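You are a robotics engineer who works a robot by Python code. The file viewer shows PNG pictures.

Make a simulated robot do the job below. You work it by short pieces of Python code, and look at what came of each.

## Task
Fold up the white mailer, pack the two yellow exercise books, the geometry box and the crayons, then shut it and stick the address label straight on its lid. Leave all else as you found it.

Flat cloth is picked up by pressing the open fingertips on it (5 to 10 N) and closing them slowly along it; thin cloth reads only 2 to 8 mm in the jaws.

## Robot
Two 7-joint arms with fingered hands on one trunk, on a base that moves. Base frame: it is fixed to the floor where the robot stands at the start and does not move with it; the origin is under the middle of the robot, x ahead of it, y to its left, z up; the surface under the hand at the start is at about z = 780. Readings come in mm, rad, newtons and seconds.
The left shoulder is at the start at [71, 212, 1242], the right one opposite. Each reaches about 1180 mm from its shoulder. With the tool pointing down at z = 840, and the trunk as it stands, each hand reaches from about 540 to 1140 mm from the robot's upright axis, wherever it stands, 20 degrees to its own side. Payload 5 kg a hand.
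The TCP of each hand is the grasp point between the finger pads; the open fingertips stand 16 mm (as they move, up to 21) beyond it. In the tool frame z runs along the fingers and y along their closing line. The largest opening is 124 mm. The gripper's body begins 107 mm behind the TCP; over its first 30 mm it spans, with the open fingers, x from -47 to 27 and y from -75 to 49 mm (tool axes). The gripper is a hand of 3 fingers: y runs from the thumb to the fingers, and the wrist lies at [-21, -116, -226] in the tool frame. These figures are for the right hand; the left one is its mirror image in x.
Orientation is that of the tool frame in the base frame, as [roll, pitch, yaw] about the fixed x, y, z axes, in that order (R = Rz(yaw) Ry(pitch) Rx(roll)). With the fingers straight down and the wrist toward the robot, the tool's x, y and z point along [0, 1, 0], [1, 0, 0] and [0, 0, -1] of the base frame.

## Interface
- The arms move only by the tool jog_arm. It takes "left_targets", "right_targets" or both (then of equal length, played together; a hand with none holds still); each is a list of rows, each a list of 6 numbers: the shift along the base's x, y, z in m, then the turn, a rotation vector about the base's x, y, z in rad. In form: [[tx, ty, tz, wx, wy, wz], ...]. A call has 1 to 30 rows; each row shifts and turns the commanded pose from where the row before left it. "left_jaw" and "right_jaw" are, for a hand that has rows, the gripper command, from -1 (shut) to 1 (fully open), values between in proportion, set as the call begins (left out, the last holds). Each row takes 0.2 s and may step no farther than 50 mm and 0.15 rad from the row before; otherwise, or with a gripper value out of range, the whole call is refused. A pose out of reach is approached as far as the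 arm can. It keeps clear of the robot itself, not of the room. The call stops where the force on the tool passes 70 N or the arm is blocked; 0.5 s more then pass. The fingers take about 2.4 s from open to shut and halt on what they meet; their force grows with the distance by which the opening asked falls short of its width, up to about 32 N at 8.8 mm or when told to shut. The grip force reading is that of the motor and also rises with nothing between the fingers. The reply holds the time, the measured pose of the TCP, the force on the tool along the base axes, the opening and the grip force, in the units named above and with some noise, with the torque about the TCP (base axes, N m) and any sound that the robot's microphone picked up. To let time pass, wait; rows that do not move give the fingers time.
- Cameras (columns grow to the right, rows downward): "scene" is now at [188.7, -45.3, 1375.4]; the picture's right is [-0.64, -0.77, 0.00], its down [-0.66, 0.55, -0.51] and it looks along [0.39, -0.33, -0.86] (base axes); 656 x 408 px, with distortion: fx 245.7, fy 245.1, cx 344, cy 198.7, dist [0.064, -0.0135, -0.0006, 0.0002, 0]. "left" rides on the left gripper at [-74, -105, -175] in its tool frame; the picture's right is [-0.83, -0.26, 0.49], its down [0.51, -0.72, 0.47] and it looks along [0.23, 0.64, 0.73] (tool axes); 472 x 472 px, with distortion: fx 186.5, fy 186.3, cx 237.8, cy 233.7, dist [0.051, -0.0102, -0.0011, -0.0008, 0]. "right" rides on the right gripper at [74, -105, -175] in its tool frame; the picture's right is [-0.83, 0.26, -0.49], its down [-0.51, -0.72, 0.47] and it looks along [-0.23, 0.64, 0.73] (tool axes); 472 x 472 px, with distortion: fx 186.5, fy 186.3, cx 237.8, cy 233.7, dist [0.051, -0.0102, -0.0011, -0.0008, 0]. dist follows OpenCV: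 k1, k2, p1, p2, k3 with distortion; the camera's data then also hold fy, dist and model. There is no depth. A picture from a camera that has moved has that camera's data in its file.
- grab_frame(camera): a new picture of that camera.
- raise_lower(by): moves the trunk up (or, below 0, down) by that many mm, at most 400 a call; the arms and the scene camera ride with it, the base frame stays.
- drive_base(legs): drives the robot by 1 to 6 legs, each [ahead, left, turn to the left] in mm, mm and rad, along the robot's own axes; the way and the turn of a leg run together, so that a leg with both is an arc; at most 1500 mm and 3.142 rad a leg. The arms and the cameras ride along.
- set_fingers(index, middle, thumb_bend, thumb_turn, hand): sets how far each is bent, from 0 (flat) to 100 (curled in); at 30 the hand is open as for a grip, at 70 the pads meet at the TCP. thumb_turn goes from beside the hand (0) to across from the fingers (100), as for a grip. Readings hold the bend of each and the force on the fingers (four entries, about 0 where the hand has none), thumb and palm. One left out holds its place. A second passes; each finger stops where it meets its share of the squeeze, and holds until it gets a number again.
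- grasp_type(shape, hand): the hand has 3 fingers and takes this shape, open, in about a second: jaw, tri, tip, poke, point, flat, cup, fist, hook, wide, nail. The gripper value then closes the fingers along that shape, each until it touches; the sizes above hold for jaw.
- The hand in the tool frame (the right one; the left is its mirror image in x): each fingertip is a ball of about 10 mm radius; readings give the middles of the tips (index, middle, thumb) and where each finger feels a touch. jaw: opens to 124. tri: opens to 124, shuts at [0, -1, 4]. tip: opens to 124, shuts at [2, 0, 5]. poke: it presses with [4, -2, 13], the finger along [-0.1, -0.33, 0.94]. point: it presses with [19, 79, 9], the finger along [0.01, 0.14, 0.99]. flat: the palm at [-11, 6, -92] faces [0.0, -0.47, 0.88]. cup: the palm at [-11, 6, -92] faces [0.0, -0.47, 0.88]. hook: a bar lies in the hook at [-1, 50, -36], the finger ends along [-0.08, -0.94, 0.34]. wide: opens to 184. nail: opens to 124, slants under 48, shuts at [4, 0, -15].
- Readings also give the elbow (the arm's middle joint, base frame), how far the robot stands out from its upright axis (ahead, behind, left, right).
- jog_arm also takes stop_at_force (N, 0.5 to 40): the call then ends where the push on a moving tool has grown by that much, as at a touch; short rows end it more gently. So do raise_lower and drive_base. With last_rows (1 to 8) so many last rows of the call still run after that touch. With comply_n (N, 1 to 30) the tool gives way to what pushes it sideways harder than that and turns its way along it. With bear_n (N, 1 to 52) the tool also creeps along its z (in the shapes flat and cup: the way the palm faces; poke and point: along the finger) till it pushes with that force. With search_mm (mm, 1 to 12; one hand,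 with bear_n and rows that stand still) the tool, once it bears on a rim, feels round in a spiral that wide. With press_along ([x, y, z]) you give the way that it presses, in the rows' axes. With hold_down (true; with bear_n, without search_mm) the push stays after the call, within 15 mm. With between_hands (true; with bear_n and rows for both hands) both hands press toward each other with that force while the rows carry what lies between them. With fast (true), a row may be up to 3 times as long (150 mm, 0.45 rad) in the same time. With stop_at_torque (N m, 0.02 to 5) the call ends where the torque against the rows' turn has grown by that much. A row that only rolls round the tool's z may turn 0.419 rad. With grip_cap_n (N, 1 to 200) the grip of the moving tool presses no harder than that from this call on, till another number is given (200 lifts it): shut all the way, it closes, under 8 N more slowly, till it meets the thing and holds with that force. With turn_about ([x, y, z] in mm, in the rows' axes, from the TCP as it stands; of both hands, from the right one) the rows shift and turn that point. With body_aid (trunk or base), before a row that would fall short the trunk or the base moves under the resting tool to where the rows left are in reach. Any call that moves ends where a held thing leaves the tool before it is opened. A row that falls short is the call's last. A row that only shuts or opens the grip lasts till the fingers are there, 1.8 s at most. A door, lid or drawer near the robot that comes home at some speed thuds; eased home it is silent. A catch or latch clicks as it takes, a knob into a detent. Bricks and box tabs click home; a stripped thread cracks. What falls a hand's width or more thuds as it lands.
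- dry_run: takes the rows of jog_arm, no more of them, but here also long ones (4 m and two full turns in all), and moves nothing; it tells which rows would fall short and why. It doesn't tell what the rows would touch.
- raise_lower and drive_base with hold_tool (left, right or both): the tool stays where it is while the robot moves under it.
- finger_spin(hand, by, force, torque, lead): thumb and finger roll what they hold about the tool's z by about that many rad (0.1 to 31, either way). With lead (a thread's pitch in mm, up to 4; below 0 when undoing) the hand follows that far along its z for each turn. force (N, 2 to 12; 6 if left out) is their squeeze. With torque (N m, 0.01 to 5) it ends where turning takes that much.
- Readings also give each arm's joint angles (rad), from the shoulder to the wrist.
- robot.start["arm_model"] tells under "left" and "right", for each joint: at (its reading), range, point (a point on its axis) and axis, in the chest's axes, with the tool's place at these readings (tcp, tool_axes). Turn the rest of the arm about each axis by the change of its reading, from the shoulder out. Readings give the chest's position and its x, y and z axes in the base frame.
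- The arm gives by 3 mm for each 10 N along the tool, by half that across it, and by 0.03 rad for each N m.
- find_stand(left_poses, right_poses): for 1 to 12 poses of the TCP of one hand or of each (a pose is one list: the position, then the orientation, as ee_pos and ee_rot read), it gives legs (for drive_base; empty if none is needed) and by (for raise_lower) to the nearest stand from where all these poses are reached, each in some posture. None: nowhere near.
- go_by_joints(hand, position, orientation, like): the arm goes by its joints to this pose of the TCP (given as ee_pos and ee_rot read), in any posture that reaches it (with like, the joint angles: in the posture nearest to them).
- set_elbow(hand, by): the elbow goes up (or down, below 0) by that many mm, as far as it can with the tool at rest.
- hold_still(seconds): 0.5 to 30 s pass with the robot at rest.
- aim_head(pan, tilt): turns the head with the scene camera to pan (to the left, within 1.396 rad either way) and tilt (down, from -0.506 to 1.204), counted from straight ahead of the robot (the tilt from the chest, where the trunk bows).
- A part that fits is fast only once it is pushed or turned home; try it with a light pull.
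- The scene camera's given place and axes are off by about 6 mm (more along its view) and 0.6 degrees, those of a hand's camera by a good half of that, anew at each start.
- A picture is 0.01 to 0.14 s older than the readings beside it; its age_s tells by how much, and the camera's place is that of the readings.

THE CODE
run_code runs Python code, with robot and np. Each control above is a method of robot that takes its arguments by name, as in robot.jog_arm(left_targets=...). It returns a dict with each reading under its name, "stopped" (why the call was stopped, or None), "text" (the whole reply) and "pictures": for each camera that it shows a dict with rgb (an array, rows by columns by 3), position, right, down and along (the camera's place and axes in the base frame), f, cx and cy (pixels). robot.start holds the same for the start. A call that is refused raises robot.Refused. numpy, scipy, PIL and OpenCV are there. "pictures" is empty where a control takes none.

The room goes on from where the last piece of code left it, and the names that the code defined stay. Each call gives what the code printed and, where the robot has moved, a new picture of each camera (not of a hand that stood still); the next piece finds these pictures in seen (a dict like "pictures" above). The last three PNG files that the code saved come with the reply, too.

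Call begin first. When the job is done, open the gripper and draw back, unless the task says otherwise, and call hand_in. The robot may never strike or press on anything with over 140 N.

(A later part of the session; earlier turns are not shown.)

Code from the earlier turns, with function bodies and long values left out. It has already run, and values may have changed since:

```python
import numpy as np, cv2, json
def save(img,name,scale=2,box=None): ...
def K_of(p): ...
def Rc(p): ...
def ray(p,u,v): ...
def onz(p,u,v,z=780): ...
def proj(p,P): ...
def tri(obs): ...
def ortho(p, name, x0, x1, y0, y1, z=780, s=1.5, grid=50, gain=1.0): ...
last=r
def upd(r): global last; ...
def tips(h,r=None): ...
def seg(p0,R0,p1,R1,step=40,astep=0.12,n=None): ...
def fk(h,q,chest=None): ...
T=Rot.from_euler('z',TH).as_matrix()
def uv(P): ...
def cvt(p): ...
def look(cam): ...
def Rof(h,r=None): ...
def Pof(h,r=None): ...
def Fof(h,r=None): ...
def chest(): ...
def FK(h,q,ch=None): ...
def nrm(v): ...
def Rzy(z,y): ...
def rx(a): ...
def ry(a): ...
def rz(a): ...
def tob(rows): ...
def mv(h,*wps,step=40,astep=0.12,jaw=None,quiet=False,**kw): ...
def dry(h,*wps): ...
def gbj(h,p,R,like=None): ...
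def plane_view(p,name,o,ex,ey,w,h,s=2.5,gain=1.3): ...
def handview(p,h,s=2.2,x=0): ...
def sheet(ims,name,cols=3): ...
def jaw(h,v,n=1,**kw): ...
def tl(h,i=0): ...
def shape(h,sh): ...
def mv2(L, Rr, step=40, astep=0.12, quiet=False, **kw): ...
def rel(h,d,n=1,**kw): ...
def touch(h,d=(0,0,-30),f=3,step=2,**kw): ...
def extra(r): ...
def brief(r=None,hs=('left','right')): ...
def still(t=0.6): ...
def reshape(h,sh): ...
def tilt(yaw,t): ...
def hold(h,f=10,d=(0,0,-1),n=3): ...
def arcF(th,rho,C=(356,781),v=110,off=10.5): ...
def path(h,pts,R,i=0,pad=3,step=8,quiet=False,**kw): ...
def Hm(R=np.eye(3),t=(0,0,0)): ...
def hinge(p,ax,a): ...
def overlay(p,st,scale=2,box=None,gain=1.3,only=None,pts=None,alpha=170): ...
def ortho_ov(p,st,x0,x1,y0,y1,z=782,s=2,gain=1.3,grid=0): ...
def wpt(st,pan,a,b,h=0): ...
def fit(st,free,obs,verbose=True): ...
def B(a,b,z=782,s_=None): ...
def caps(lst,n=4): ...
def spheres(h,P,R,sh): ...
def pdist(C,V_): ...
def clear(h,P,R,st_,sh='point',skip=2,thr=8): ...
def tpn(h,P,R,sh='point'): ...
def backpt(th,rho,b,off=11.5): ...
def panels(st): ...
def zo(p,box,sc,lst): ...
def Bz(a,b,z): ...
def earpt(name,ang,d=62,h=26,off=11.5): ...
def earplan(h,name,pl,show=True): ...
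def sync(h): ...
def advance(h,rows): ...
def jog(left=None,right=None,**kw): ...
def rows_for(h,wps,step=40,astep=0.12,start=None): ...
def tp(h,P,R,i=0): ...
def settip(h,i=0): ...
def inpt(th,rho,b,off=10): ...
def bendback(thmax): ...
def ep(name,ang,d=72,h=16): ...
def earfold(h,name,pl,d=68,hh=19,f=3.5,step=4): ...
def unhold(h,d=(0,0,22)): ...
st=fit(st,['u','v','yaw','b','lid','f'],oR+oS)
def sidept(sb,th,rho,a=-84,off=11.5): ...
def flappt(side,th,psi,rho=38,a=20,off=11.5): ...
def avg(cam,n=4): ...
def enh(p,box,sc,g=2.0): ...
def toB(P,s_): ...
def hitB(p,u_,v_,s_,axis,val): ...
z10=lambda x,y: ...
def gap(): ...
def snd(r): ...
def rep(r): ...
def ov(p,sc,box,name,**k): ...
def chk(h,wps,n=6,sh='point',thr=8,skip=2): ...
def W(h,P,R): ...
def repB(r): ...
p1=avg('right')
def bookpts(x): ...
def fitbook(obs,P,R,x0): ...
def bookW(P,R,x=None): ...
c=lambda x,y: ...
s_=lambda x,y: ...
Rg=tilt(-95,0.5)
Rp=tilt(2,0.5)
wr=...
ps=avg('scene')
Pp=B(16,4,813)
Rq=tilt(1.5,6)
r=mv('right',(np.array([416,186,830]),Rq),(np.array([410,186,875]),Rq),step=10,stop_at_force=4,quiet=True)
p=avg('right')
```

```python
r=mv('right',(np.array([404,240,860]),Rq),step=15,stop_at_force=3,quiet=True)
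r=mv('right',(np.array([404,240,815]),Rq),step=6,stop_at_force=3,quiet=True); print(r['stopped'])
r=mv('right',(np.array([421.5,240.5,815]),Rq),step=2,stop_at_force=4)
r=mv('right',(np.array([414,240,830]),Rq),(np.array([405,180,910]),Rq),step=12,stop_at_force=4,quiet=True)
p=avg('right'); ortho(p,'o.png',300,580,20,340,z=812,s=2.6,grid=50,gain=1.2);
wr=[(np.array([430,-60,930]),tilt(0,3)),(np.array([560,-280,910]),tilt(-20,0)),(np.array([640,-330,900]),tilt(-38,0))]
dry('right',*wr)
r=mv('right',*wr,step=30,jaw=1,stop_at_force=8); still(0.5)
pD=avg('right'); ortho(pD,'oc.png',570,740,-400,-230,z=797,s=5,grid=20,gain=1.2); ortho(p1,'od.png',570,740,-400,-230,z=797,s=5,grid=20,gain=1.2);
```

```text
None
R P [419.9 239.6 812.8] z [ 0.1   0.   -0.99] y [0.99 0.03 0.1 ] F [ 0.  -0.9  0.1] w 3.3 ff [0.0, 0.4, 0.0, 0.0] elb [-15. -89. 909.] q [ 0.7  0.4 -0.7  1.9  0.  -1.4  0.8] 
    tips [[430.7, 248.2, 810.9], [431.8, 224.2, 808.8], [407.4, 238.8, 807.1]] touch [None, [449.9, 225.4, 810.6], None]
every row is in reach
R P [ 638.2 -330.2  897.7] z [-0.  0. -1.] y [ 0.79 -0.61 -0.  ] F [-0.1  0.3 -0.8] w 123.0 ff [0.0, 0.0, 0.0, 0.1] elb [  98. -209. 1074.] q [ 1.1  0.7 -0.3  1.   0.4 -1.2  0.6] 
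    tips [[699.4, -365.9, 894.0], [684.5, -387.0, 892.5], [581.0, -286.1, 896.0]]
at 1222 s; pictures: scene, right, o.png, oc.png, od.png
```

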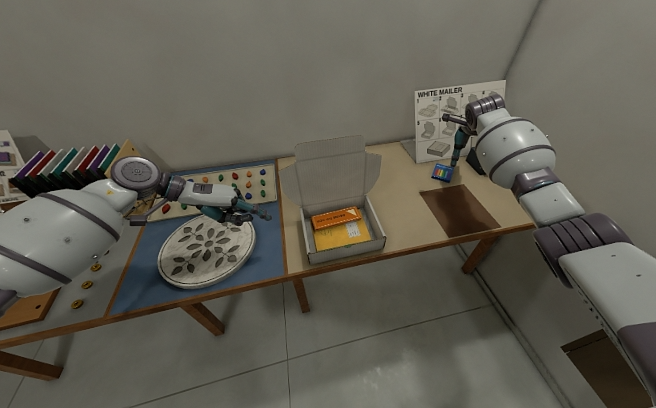

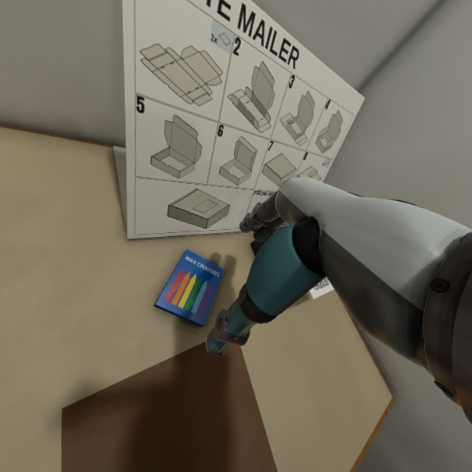

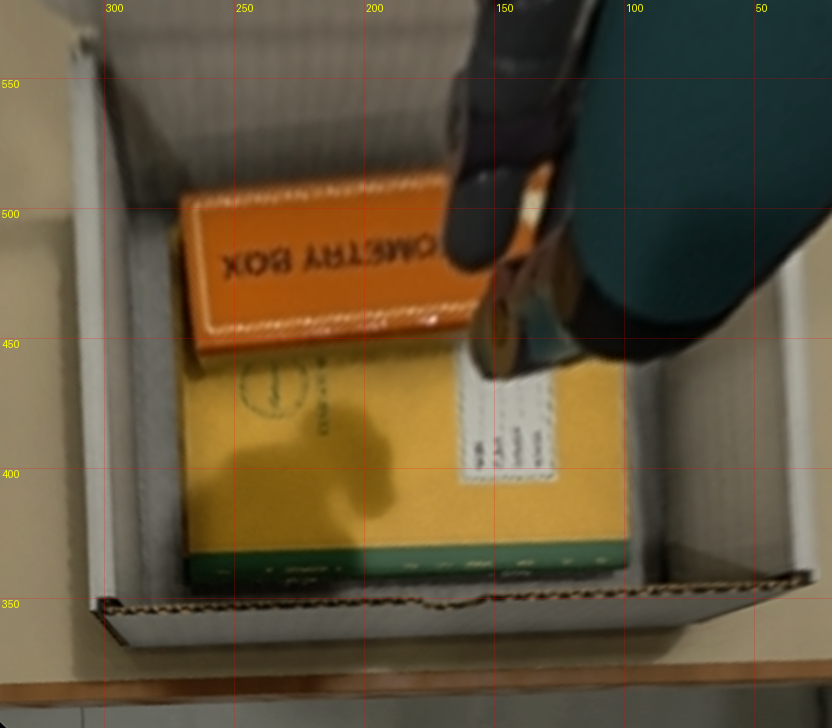

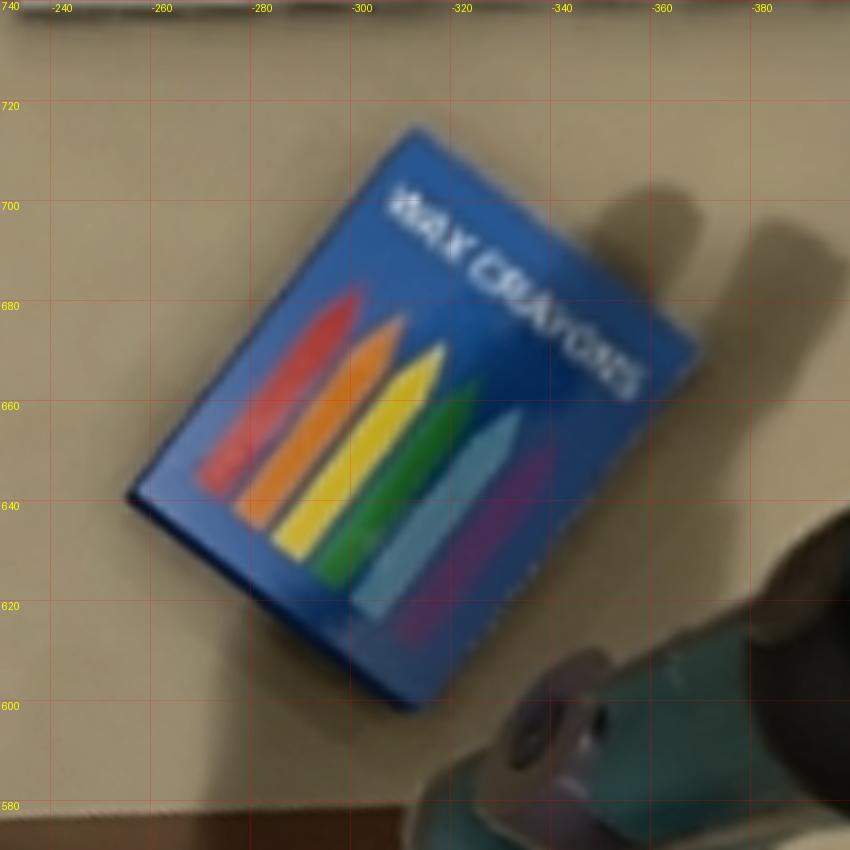

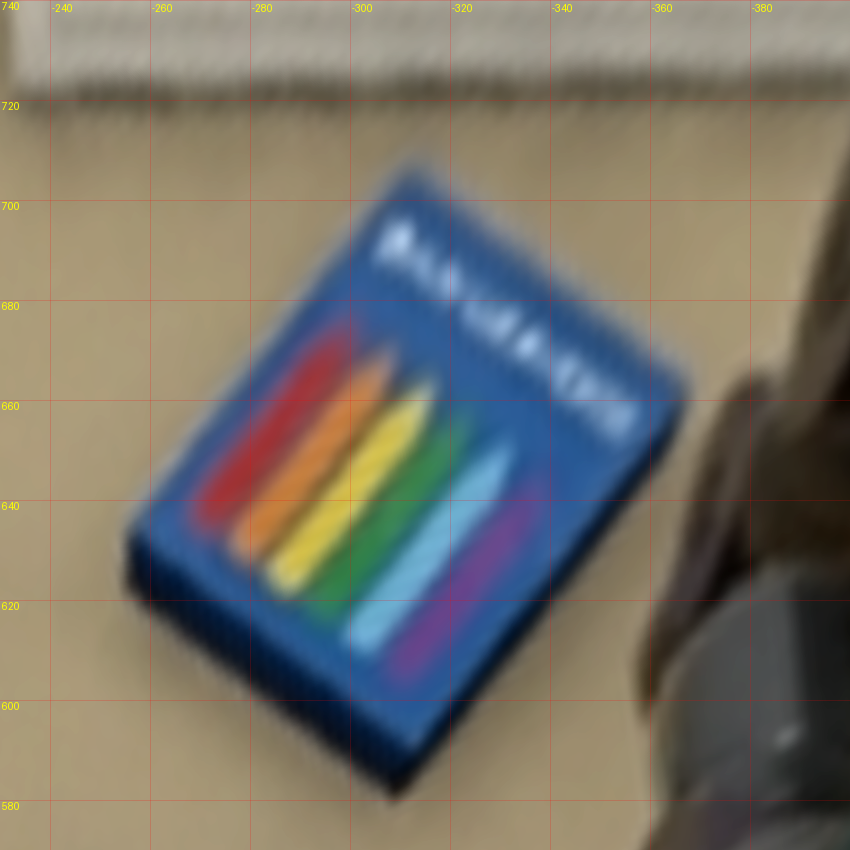

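```python
sync('right')
Rg=tilt(-37.5,0); G=np.array([657,-314.5,797])+np.array([0.61,0.79,0])*2.5
r=mv('right',(G+[0,0,30],Rg),step=15,stop_at_force=4,jaw=0.8); still(0.5); sync('right')
p=avg('right'); save(p['rgb'],'r.png',3,box=(110,150,350,390))
r=mv('right',(G+[0,0,4],Rg),step=4,stop_at_force=2.5)
print(last['right_fingertips'])
```

```text
R P [ 659.  -313.   827.8] z [-0.  0. -1.] y [ 0.8  -0.61 -0.  ] F [-0.3 -0.2  0.5] w 112.2 ff [0.0, 0.1, 0.0, 0.0] elb [ 118. -176. 1063.] q [ 1.1  0.6 -0.4  0.9  0.3 -1.1  0.6] 
    tips [[714.3, -345.0, 822.1], [700.6, -364.9, 823.4], [606.0, -272.9, 825.0]] 
R P [ 656.9 -312.6  801. ] z [-0.  0. -1.] y [ 0.8  -0.61 -0.  ] F [ 0.4 -0.5  0.1] w 112.2 ff [0.0, 0.0, 0.0, 0.0] elb [ 121. -174. 1056.] q [ 1.1  0.6 -0.4  0.8  0.3 -1.   0.6] 
    tips [[712.2, -344.6, 795.3], [698.5, -364.5, 796.6], [603.9, -272.5, 798.2]] 
[[8.0, 63.4, 5.6], [-16.1, 64.6, 4.3], [-0.2, -66.4, 2.9]]
at 1228 s; pictures: scene, right, r.png
```

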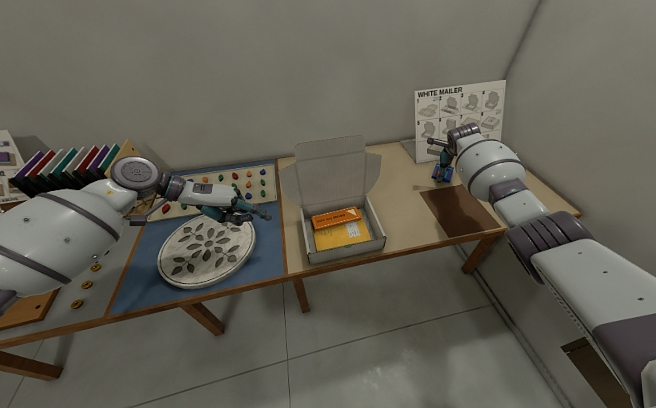

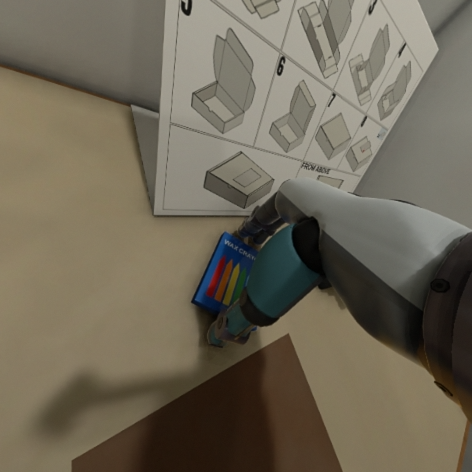

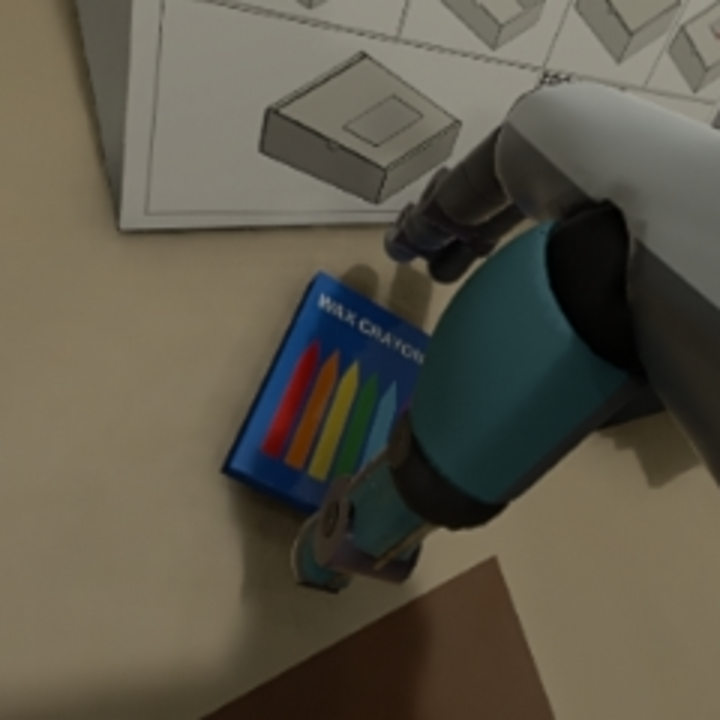

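```python
r=touch('right',(0,0,-10),f=2,step=1); 
r=jaw('right',-1,n=3,grip_cap_n=12); still(0.8); brief(hs=('right',)); print(last['right_fingertips'],last['right_touch'])
r=rel('right',(0,0,24),5); still(0.6); brief(hs=('right',)); print(last['right_fingertips'],last['right_touch'])
p=avg('right'); save(p['rgb'],'r.png',3,box=(110,150,350,390))
```

```text
STOPPED: stopped in row 8 (right hand): the force on the tool changed by as much as was asked; the commanded pose now l
R P [ 658.4 -313.6  795.4] z [ 0. -0. -1.] y [ 0.8  -0.61  0.  ] F [0.  0.4 0. ] w 112.2 ff [0.0, 0.4, 0.1, 0.0] elb [ 119. -168. 1060.] q [ 1.1  0.6 -0.4  0.8  0.3 -1.   0.6] 
    tips [[713.7, -345.6, 789.8], [700.0, -365.5, 791.1], [605.4, -273.5, 792.5]] touch [None, [705.4, -362.8, 779.8], None]
R P [ 658.5 -313.5  795.6] z [ 0.  0. -1.] y [ 0.8  -0.61  0.  ] F [ 0.4 -0.5  0.8] w 97.4 ff [3.6, 6.2, 9.0, 0.0] elb [ 119. -168. 1060.] q [ 1.1  0.6 -0.4  0.8  0.3 -1.   0.6] 
    tips [[711.8, -343.8, 788.2], [694.3, -361.3, 790.2], [618.1, -280.7, 790.9]] touch [[705.4, -337.7, 791.8], [689.3, -357.1, 790.7], [623.6, -286.1, 791.2]]
[[8.1, 60.7, 7.5], [-16.4, 57.4, 5.4], [1.6, -52.1, 4.7]] [[9.1, 51.9, 3.8], [-16.1, 50.9, 4.9], [0.7, -44.4, 4.4]]
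R P [ 659.2 -311.7  820.1] z [-0.  0. -1.] y [ 0.8  -0.61 -0.  ] F [-0.2  0.  -0.9] w 97.4 ff [3.1, 6.2, 9.5, 0.1] elb [ 120. -178. 1063.] q [ 1.1  0.6 -0.4  0.9  0.3 -1.   0.6] 
    tips [[711.5, -341.7, 813.2], [696.0, -358.8, 815.5], [617.9, -279.4, 816.9]] touch [[705.2, -336.1, 817.0], [691.3, -355.2, 815.0], [623.6, -284.8, 816.1]]
[[7.8, 59.8, 6.8], [-15.2, 57.8, 4.5], [0.7, -52.4, 3.3]] [[8.5, 51.4, 3.0], [-15.2, 51.9, 5.0], [-0.1, -44.6, 4.1]]
at 1234 s; pictures: scene, right, r.png
```

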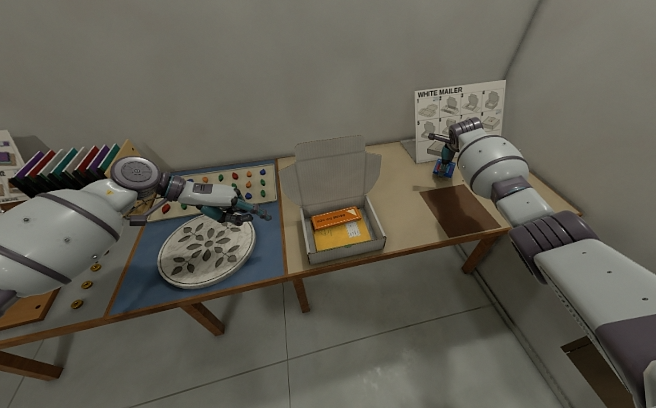

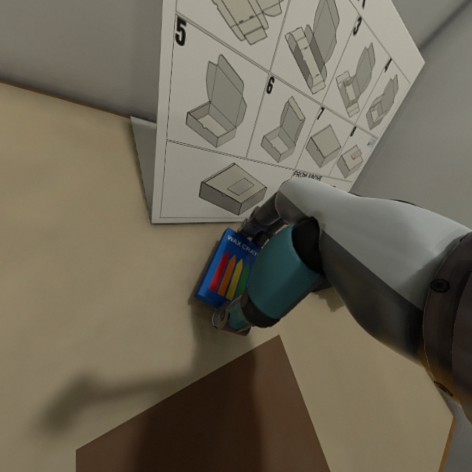

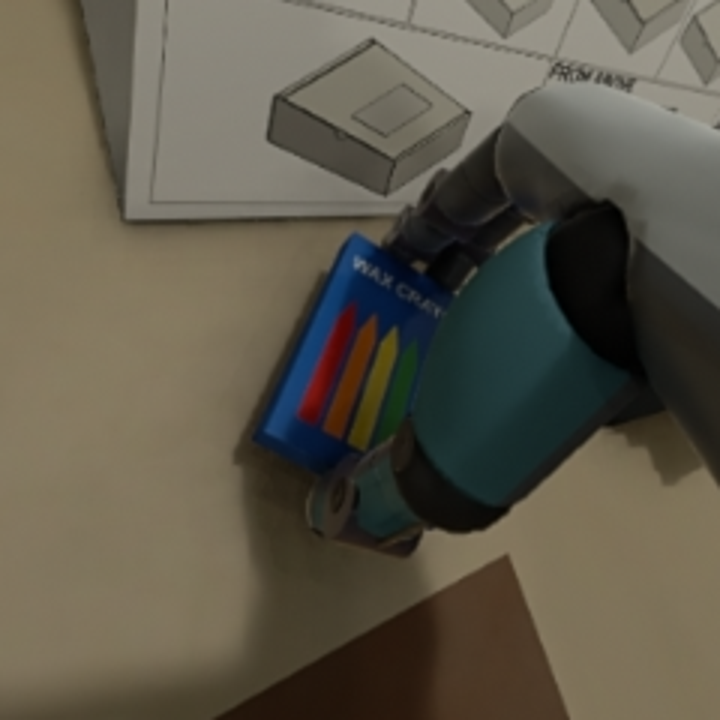

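```python
sync('right')
Rp=tilt(92.5,0); Pp=B(-31.5,-3.5,810)
wr=[(np.array([580,-240,835]),tilt(-25,0)),(np.array([490,-110,850]),tilt(10,0)),(np.array([420,-30,895]),tilt(55,0)),(np.array([405,90,895]),tilt(85,0)),(Pp+[0,0,75],Rp)]
dry('right',*wr)
r=mv('right',*wr[:2],step=16,astep=0.06,stop_at_force=6)
if not r['stopped']: r=mv('right',*wr[2:4],step=16,astep=0.06,stop_at_force=6)
if not r['stopped']: r=mv('right',wr[4],step=16,astep=0.06,stop_at_force=6)
still(0.5); print(last['right_touch'])
p=avg('right'); save(p['rgb'],'r.png',2)
ps=avg('scene'); ov(ps,5,(270,120,450,300),'s.png')
```

```text
every row is in reach
R P [ 490.1 -109.8  850.3] z [ 0. -0. -1.] y [0.99 0.17 0.  ] F [-0.8  0.3 -1.3] w 97.4 ff [4.6, 5.3, 10.0, 0.0] elb [ -47. -270. 1025.] q [ 0.7  0.8 -0.4  1.7  0.8 -1.1  0.2] 
    tips [[547.8, -92.3, 843.7], [549.6, -115.3, 846.1], [438.6, -117.9, 845.5]] touch [[539.1, -92.8, 847.2], [541.2, -116.2, 845.2], [447.1, -117.4, 846.2]]
R P [404.6  90.4 894.7] z [-0.  0. -1.] y [0.1 1.  0. ] F [ 0.5 -0.9 -0.6] w 96.5 ff [5.3, 5.1, 10.5, 0.1] elb [  32. -233. 1034.] q [ 0.9  0.7 -0.6  1.7  1.4 -1.4 -0.9] 
    tips [[401.8, 149.7, 888.2], [425.4, 146.4, 890.0], [399.7, 37.6, 890.6]] touch [[400.2, 141.5, 891.0], [424.7, 139.2, 889.2], [401.3, 45.0, 890.4]]
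R P [404.7 174.9 884.5] z [-0.  0. -1.] y [-0.03  1.    0.  ] F [ 0.  0. -1.] w 96.0 ff [4.9, 6.0, 10.8, 0.1] elb [  70. -181. 1019.] q [ 1.   0.6 -0.7  1.7  1.4 -1.4 -0.9] 
    tips [[393.6, 233.3, 877.3], [418.0, 233.2, 879.8], [406.7, 122.0, 880.4]] touch [[393.1, 226.0, 880.4], [418.5, 225.6, 879.6], [406.3, 130.4, 881.0]]
[[9.1, 51.7, 3.5], [-15.0, 50.0, 4.8], [-0.2, -45.0, 4.1]]
at 1260 s; pictures: scene, right, r.png, s.png
```

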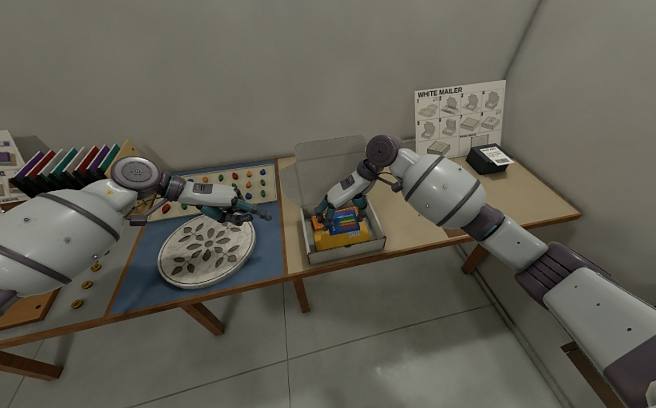

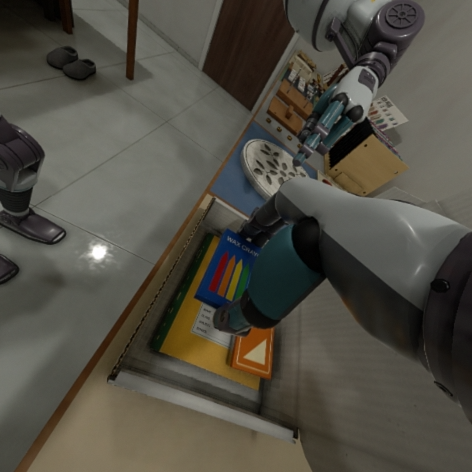

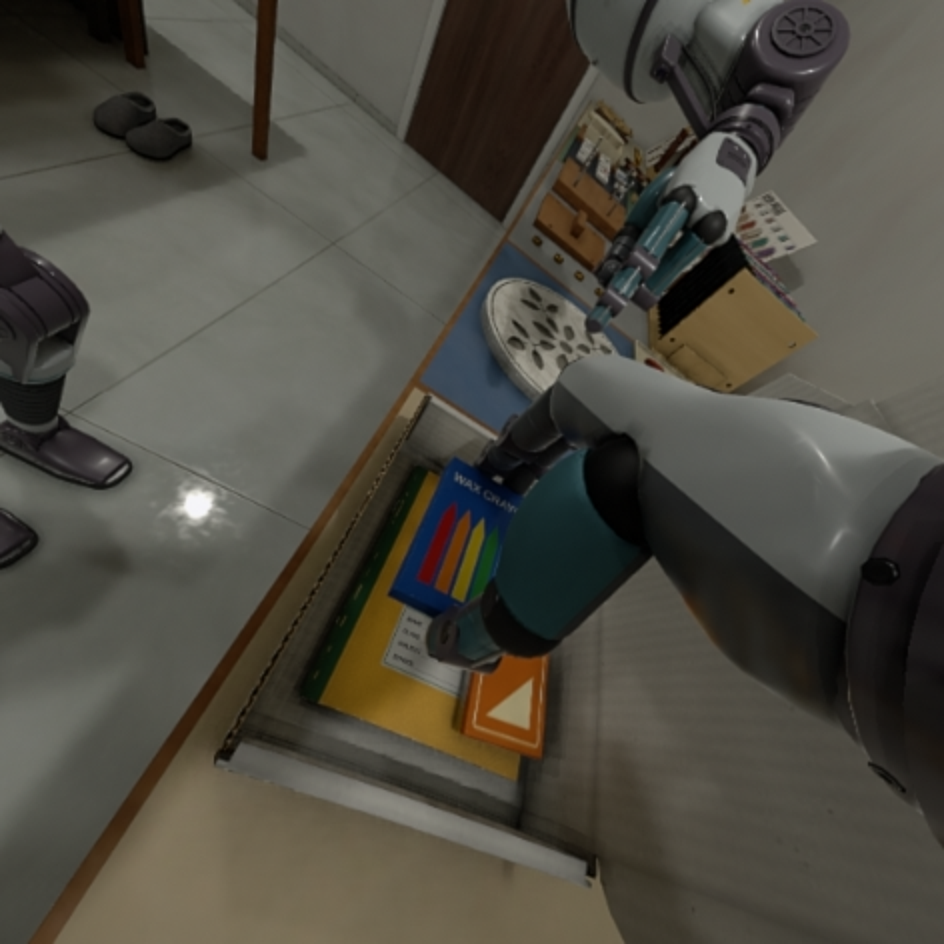

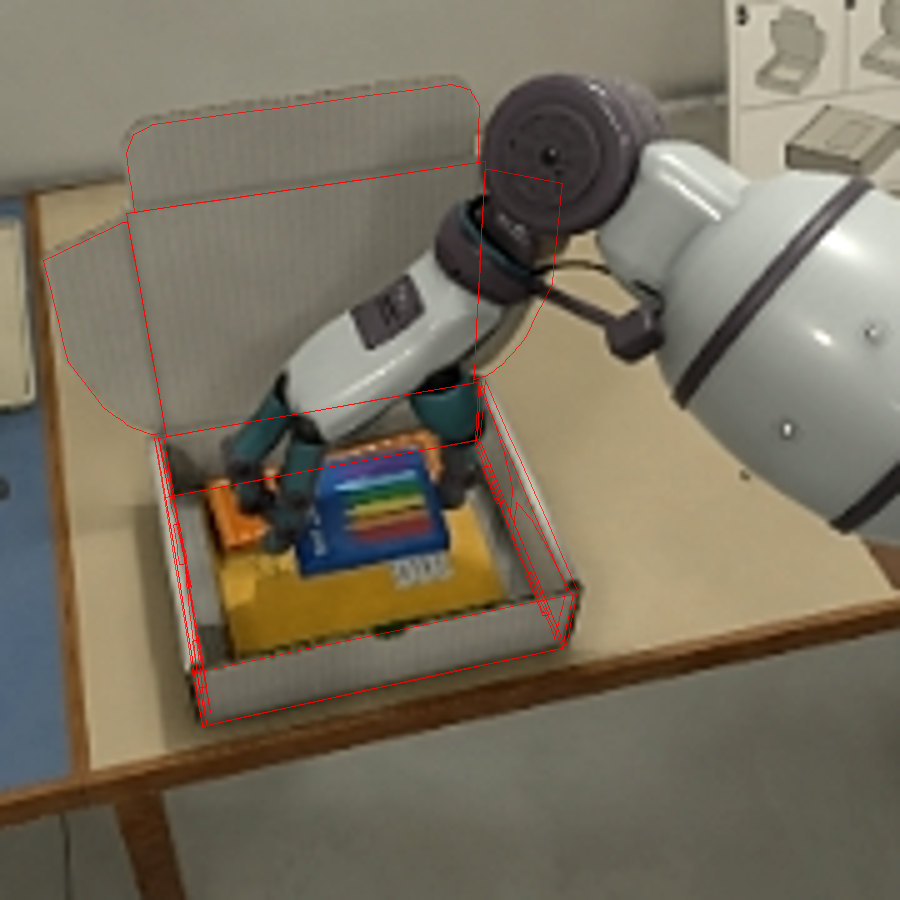

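```python
sync('right')
r=mv('right',(Pp+[0,0,25],Rp),step=8,stop_at_force=3,quiet=True); print(r['stopped'])
r=mv('right',(Pp+[0,0,-3],Rp),step=2,stop_at_force=2.5); print(snd(r))
r=jaw('right',0.82,n=2); still(0.5); brief(hs=('right',)); print(snd(r))
r=rel('right',(0,0,60),8,stop_at_force=3)
sync('right'); r=mv('right',(np.array([420,70,930]),tilt(88,0)),step=20,stop_at_force=4)
p=avg('right'); save(p['rgb'],'r.png',2)
ortho(p,'o.png',300,580,20,340,z=807,s=2.6,grid=50,gain=1.2);
ps=avg('scene'); ov(ps,5,(270,120,450,300),'s.png')
```

```text
None
STOPPED: stopped in row 15 (right hand): the force on the tool changed by as much as was asked; the commanded pose now 
R P [405.8 176.  811.1] z [ 0.    0.01 -1.  ] y [-0.04  1.    0.01] F [0.2 1.1 0.8] w 96.3 ff [5.1, 5.8, 10.1, 0.0] elb [  55. -170.  994.] q [ 0.9  0.6 -0.7  1.6  1.4 -1.4 -1. ] 
    tips [[394.9, 235.4, 804.8], [419.3, 234.7, 806.8], [408.1, 123.1, 806.8]] touch [[394.6, 227.1, 808.4], [418.1, 227.5, 806.4], [407.1, 131.6, 807.0]]
[]
R P [405.8 175.9 810.9] z [ 0.01  0.   -1.  ] y [-0.04  1.    0.  ] F [-0.3  0.  -0.2] w 116.3 ff [0.0, 0.1, 0.0, 0.0] elb [  55. -170.  994.] q [ 0.9  0.6 -0.7  1.6  1.4 -1.4 -1. ] 
    tips [[395.0, 245.0, 806.3], [419.2, 241.1, 806.4], [408.1, 109.4, 807.3]] 
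[]
R P [419.2  70.1 928.6] z [-0. -0. -1.] y [ 0.03  1.   -0.  ] F [-0.4 -0.2 -0.4] w 116.2 ff [0.0, 0.0, 0.1, 0.0] elb [  49. -234. 1054.] q [ 1.   0.7 -0.6  1.7  1.5 -1.5 -1. ] 
    tips [[413.0, 130.9, 921.7], [437.1, 134.2, 923.8], [416.7, 3.6, 925.2]]
at 1276 s; pictures: scene, right, r.png, o.png, s.png
```

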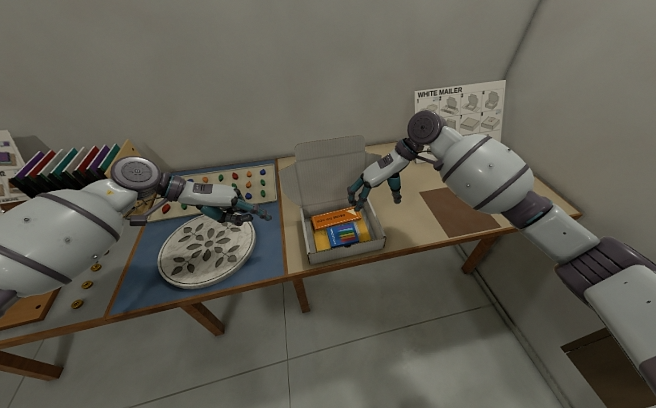

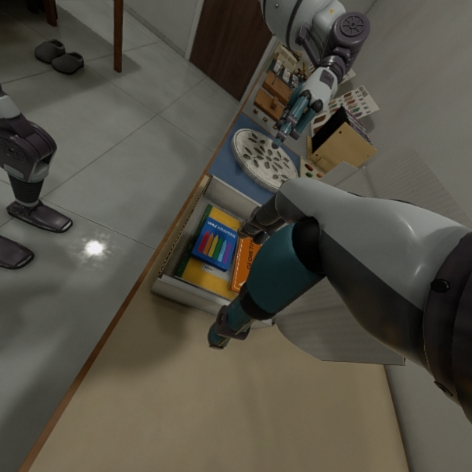

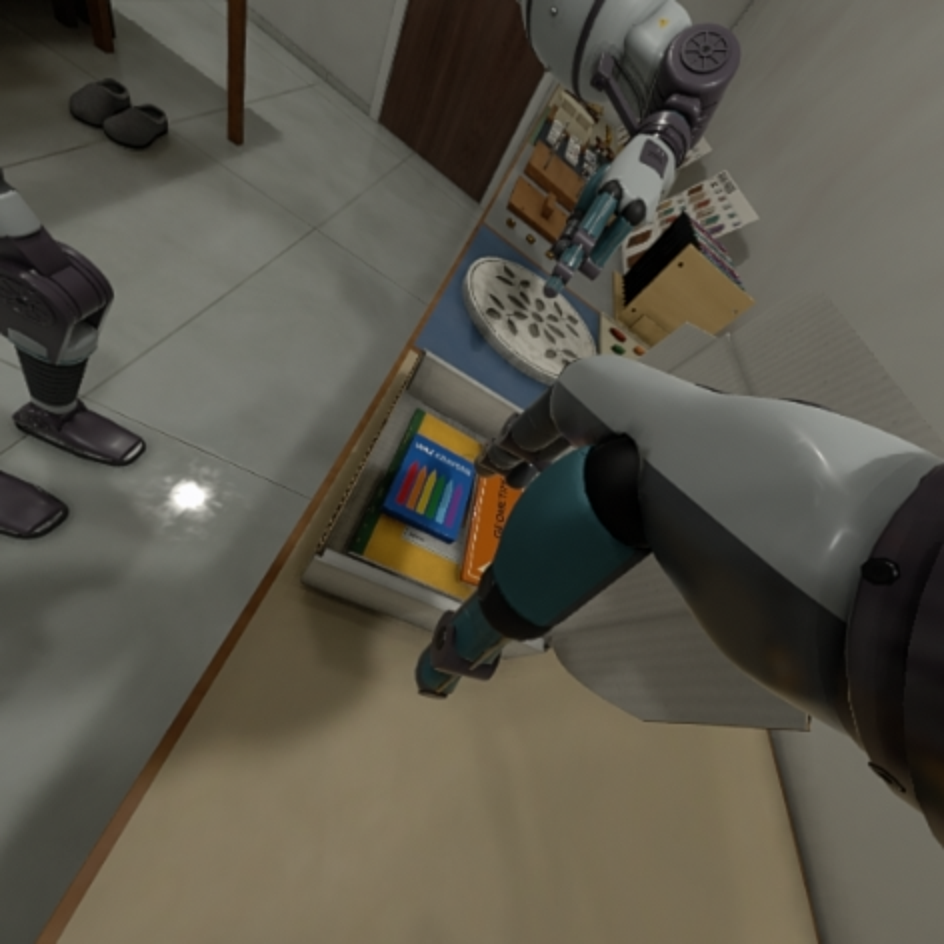

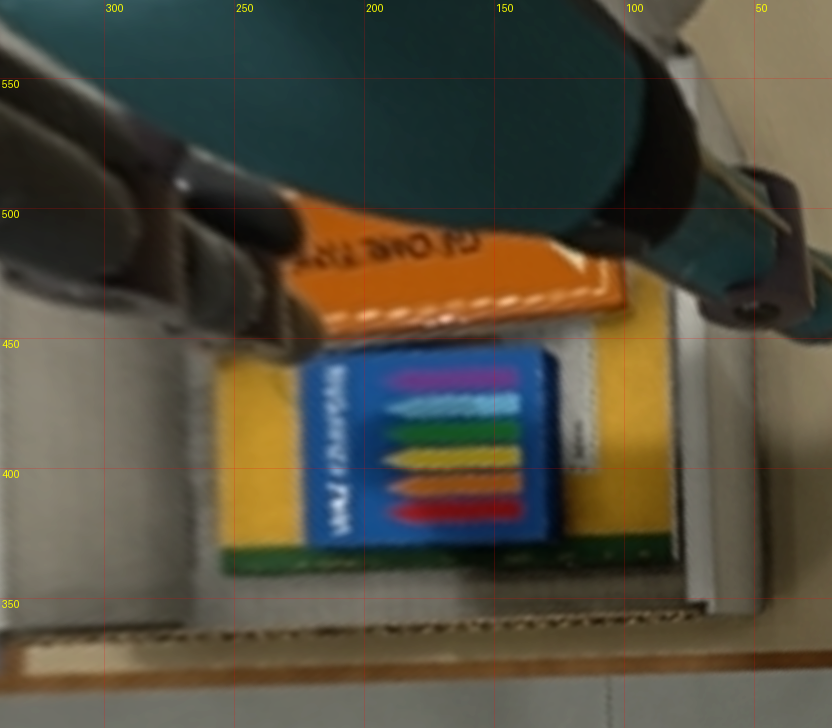

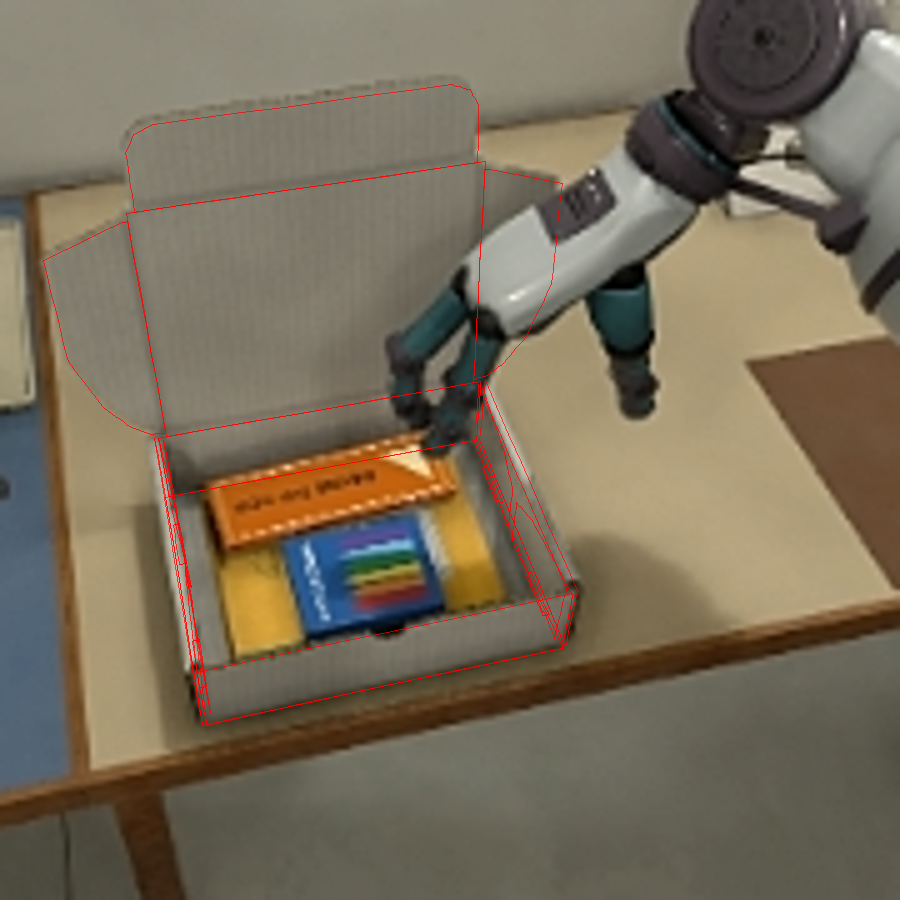

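```python
st.update(u=438.5,v=180,yaw=2.0,b=88,lid=-3)
sync('right'); sync('left')
r=mv2([(np.array([330,540,960]),tilt(-80,20))],[(np.array([350,10,980]),tilt(75,10))],step=25,stop_at_force=8)
r=reshape('right','point'); brief()
print(last['robot x, y, heading'], last['stands out'])
```

```text
L P [330.4 539.5 960.7] z [ 0.06 -0.34 -0.94] y [ 0.16 -0.92  0.34] F [-0.2  0.3  0.1] w 119.1 ff [0.1, 0.0, 0.0, 0.0] elb [ -69.  934. 1165.] q [ 0.9  1.2 -0.7  1.9 -1.   0.9  2. ] 
    tips [[325.0, 465.5, 987.6], [338.8, 573.8, 1022.2], [311.9, 512.3, 1002.9]] 
R P [351.4   9.5 980.9] z [ 0.04  0.17 -0.98] y [0.26 0.95 0.17] F [ 0.3  0.6 -0.2] w 116.2 ff [0.0, 0.0, 0.1, 0.0] elb [ -66. -313. 1074.] q [ 0.7  1.  -0.3  1.9  1.7 -1.3 -0.8] 
    tips [[359.8, 70.3, 984.7], [383.9, 67.4, 987.4], [333.7, -53.0, 966.0]] 
right point [28.0, 100.0, 100.0, 86.0] [[17.7, 71.0, 3.0], [-13.8, -7.8, -69.4], [22.8, 37.6, -32.4]]
L P [330.7 539.5 960.5] z [ 0.06 -0.34 -0.94] y [ 0.16 -0.93  0.34] F [-0.1 -0.1  0.1] w 119.1 ff [0.1, 0.0, 0.0, 0.1] elb [ -69.  934. 1165.] q [ 0.9  1.2 -0.7  1.9 -1.   0.9  2. ] 
    tips [[325.3, 465.5, 987.3], [339.2, 573.7, 1022.1], [312.3, 512.2, 1002.6]] 
R P [351.9   9.8 981. ] z [ 0.04  0.17 -0.98] y [0.26 0.95 0.17] F [ 0.  -0.1 -0.1] w 0.0 ff [0.0, 0.0, 0.0, 0.0] elb [ -66. -313. 1074.] q [ 0.7  1.  -0.3  1.9  1.7 -1.3 -0.8] 
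    tips [[353.3, 82.4, 990.4], [360.3, -12.9, 1048.0], [338.2, 46.0, 1019.5]] 
[-112.4, 358.7, -0.408] [642.0, 260.0, 740.0, 696.0]
at 1286 s; pictures: scene, right, left
```

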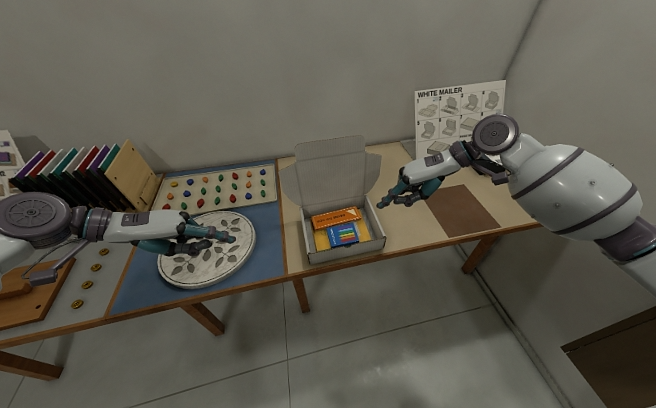

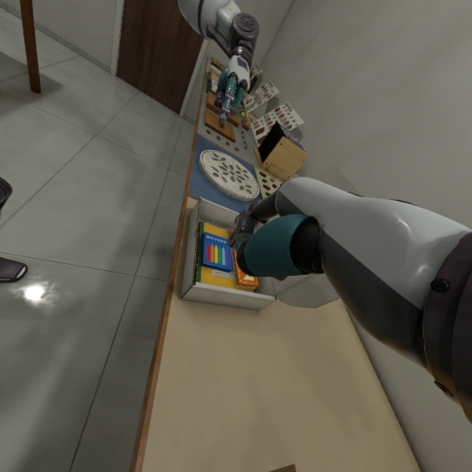

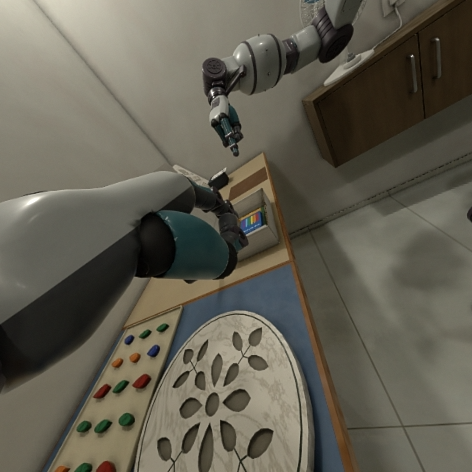

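```python
r=upd(robot.drive_base(legs=[[145,0,0],[0,-70,0.006]])); print(r['stopped']); still(0.5); sync('left'); sync('right'); brief()
xy=last['robot x, y, heading']; print(xy, np.round(T.T@np.array([xy[0],xy[1],0])))
r=upd(robot.aim_head(pan=-0.05,tilt=0.8))
ps=avg('scene'); ov(ps,4,(200,80,460,330),'s.png')
```

```text
None
L P [472.9 473.5 961.2] z [ 0.06 -0.34 -0.94] y [ 0.17 -0.92  0.34] F [ 0.  -0.5  0.3] w 119.1 ff [0.0, 0.1, 0.0, 0.0] elb [  70.  866. 1164.] q [ 0.9  1.2 -0.7  1.9 -1.   0.9  2. ] 
    tips [[467.9, 399.5, 988.0], [481.2, 507.8, 1022.7], [454.6, 446.2, 1003.4]] 
R P [497.1 -56.9 981.5] z [ 0.04  0.17 -0.99] y [0.25 0.95 0.17] F [-0.3 -0.   0.1] w 0.0 ff [0.1, 0.0, 0.0, 0.0] elb [  89. -380. 1072.] q [ 0.7  1.  -0.3  1.9  1.7 -1.3 -0.8] 
    tips [[498.1, 15.8, 990.8], [505.7, -79.4, 1048.5], [483.3, -20.6, 1019.9]] 
[-5.7, 239.1, -0.397] [-99. 218.   0.]
at 1290 s; pictures: scene, right, left, s.png
```

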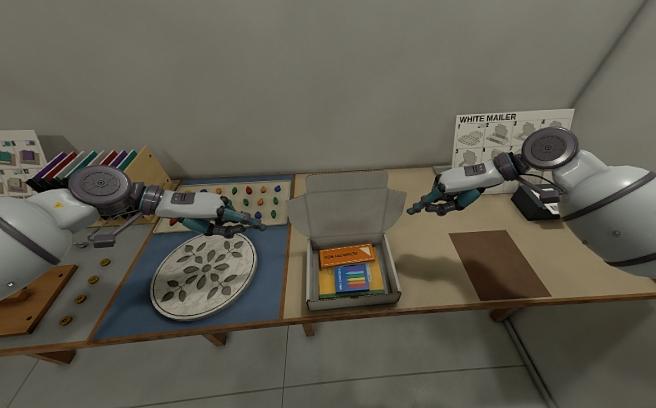

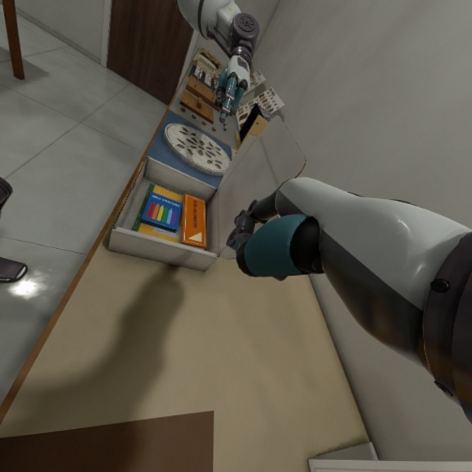

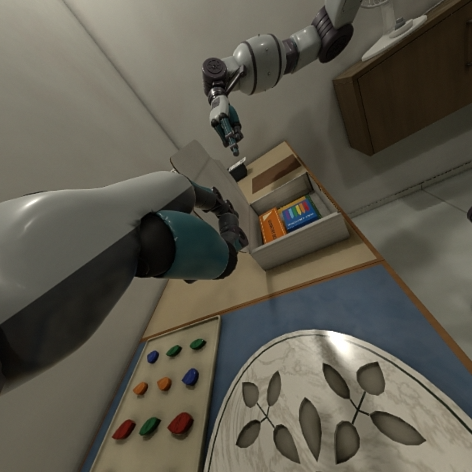

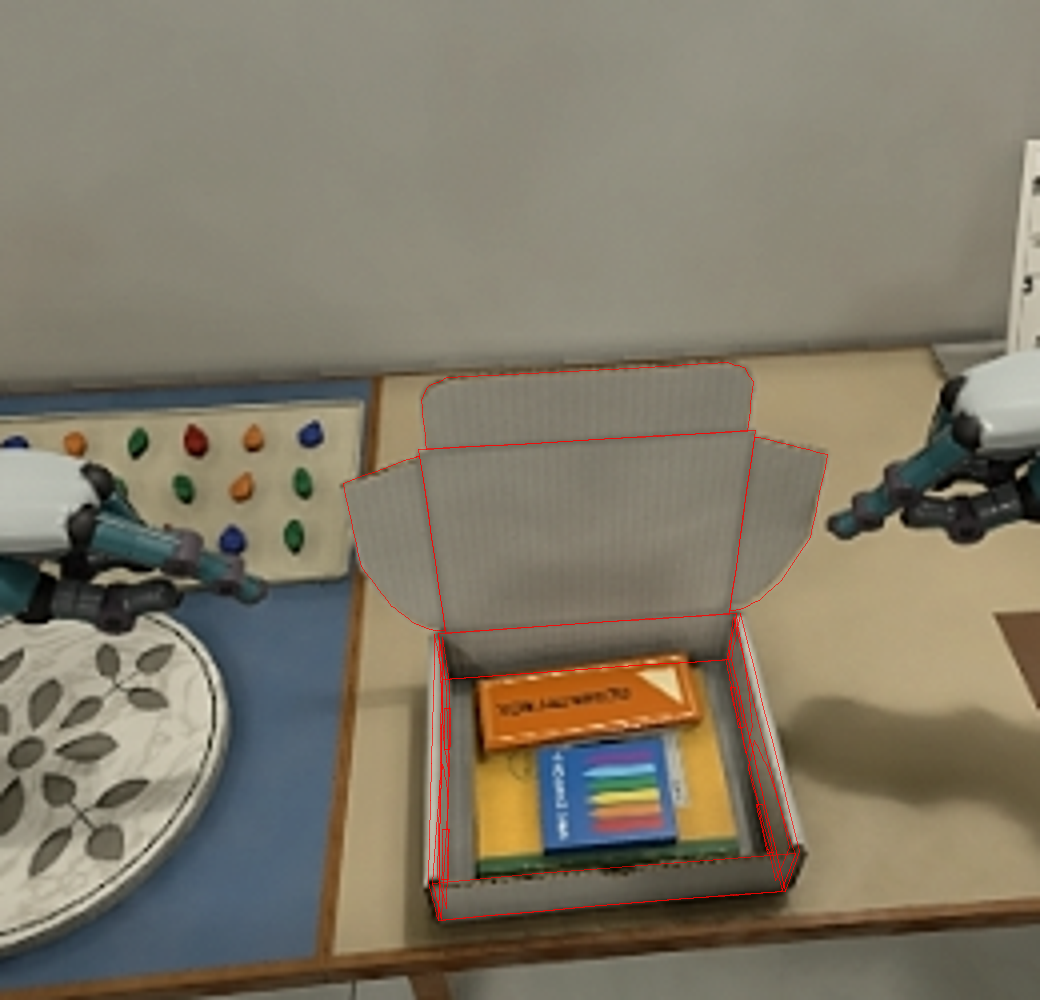

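```python
pp=panels(st)
for k in ('lid','wr','t'):
    print(k,np.round([toB(q,st) for q in pp[0][k]]).tolist())
st0=dict(st,f=0,b=0,lid=0,sl=0,sr=0,rl=0,rr=0,efl=0,efr=0,ebl=0,ebr=0)
pp0=panels(st0)
for k in ('lid','wr','t'):
    print(k,np.round([toB(q,st) for q in pp0[0][k]])[:,:2].tolist())
print(np.round(toB(wpt(st,'wr',95+61.5+120,-150,-10),st)),np.round(toB(wpt(st,'wr',95+61.5+120,-150,10),st)))
pr=avg('right'); ov(pr,4,(90,90,330,290),'r.png')
pl=avg('left'); ov(pl,4,(150,110,380,290),'l.png')
```

```text
lid [[97.0, -112.0, 61.0], [113.0, -112.0, 246.0], [113.0, 112.0, 246.0], [97.0, 112.0, 61.0]]
wr [[97.0, -112.0, 64.0], [98.0, -122.0, 66.0], [98.0, -134.0, 75.0], [100.0, -149.0, 96.0], [104.0, -165.0, 141.0], [111.0, -165.0, 221.0], [113.0, -115.0, 240.0], [113.0, -112.0, 240.0]]
t [[113.0, -107.0, 246.0], [117.0, -106.0, 286.0], [118.0, -100.0, 297.0], [118.0, -88.0, 302.0], [118.0, 88.0, 302.0], [118.0, 100.0, 297.0], [117.0, 106.0, 286.0], [113.0, 107.0, 246.0]]
lid [[156.0, -112.0], [341.0, -112.0], [341.0, 112.0], [156.0, 112.0]]
wr [[160.0, -112.0], [161.0, -122.0], [170.0, -134.0], [191.0, -149.0], [236.0, -165.0], [316.0, -165.0], [335.0, -115.0], [335.0, -112.0]]
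t [[341.0, -107.0], [382.0, -106.0], [392.0, -100.0], [398.0, -88.0], [397.0, 88.0], [392.0, 100.0], [381.0, 106.0], [341.0, 107.0]]
[ 118. -150.  180.] [  98. -150.  182.]
at 1290 s; pictures: r.png, l.png
```

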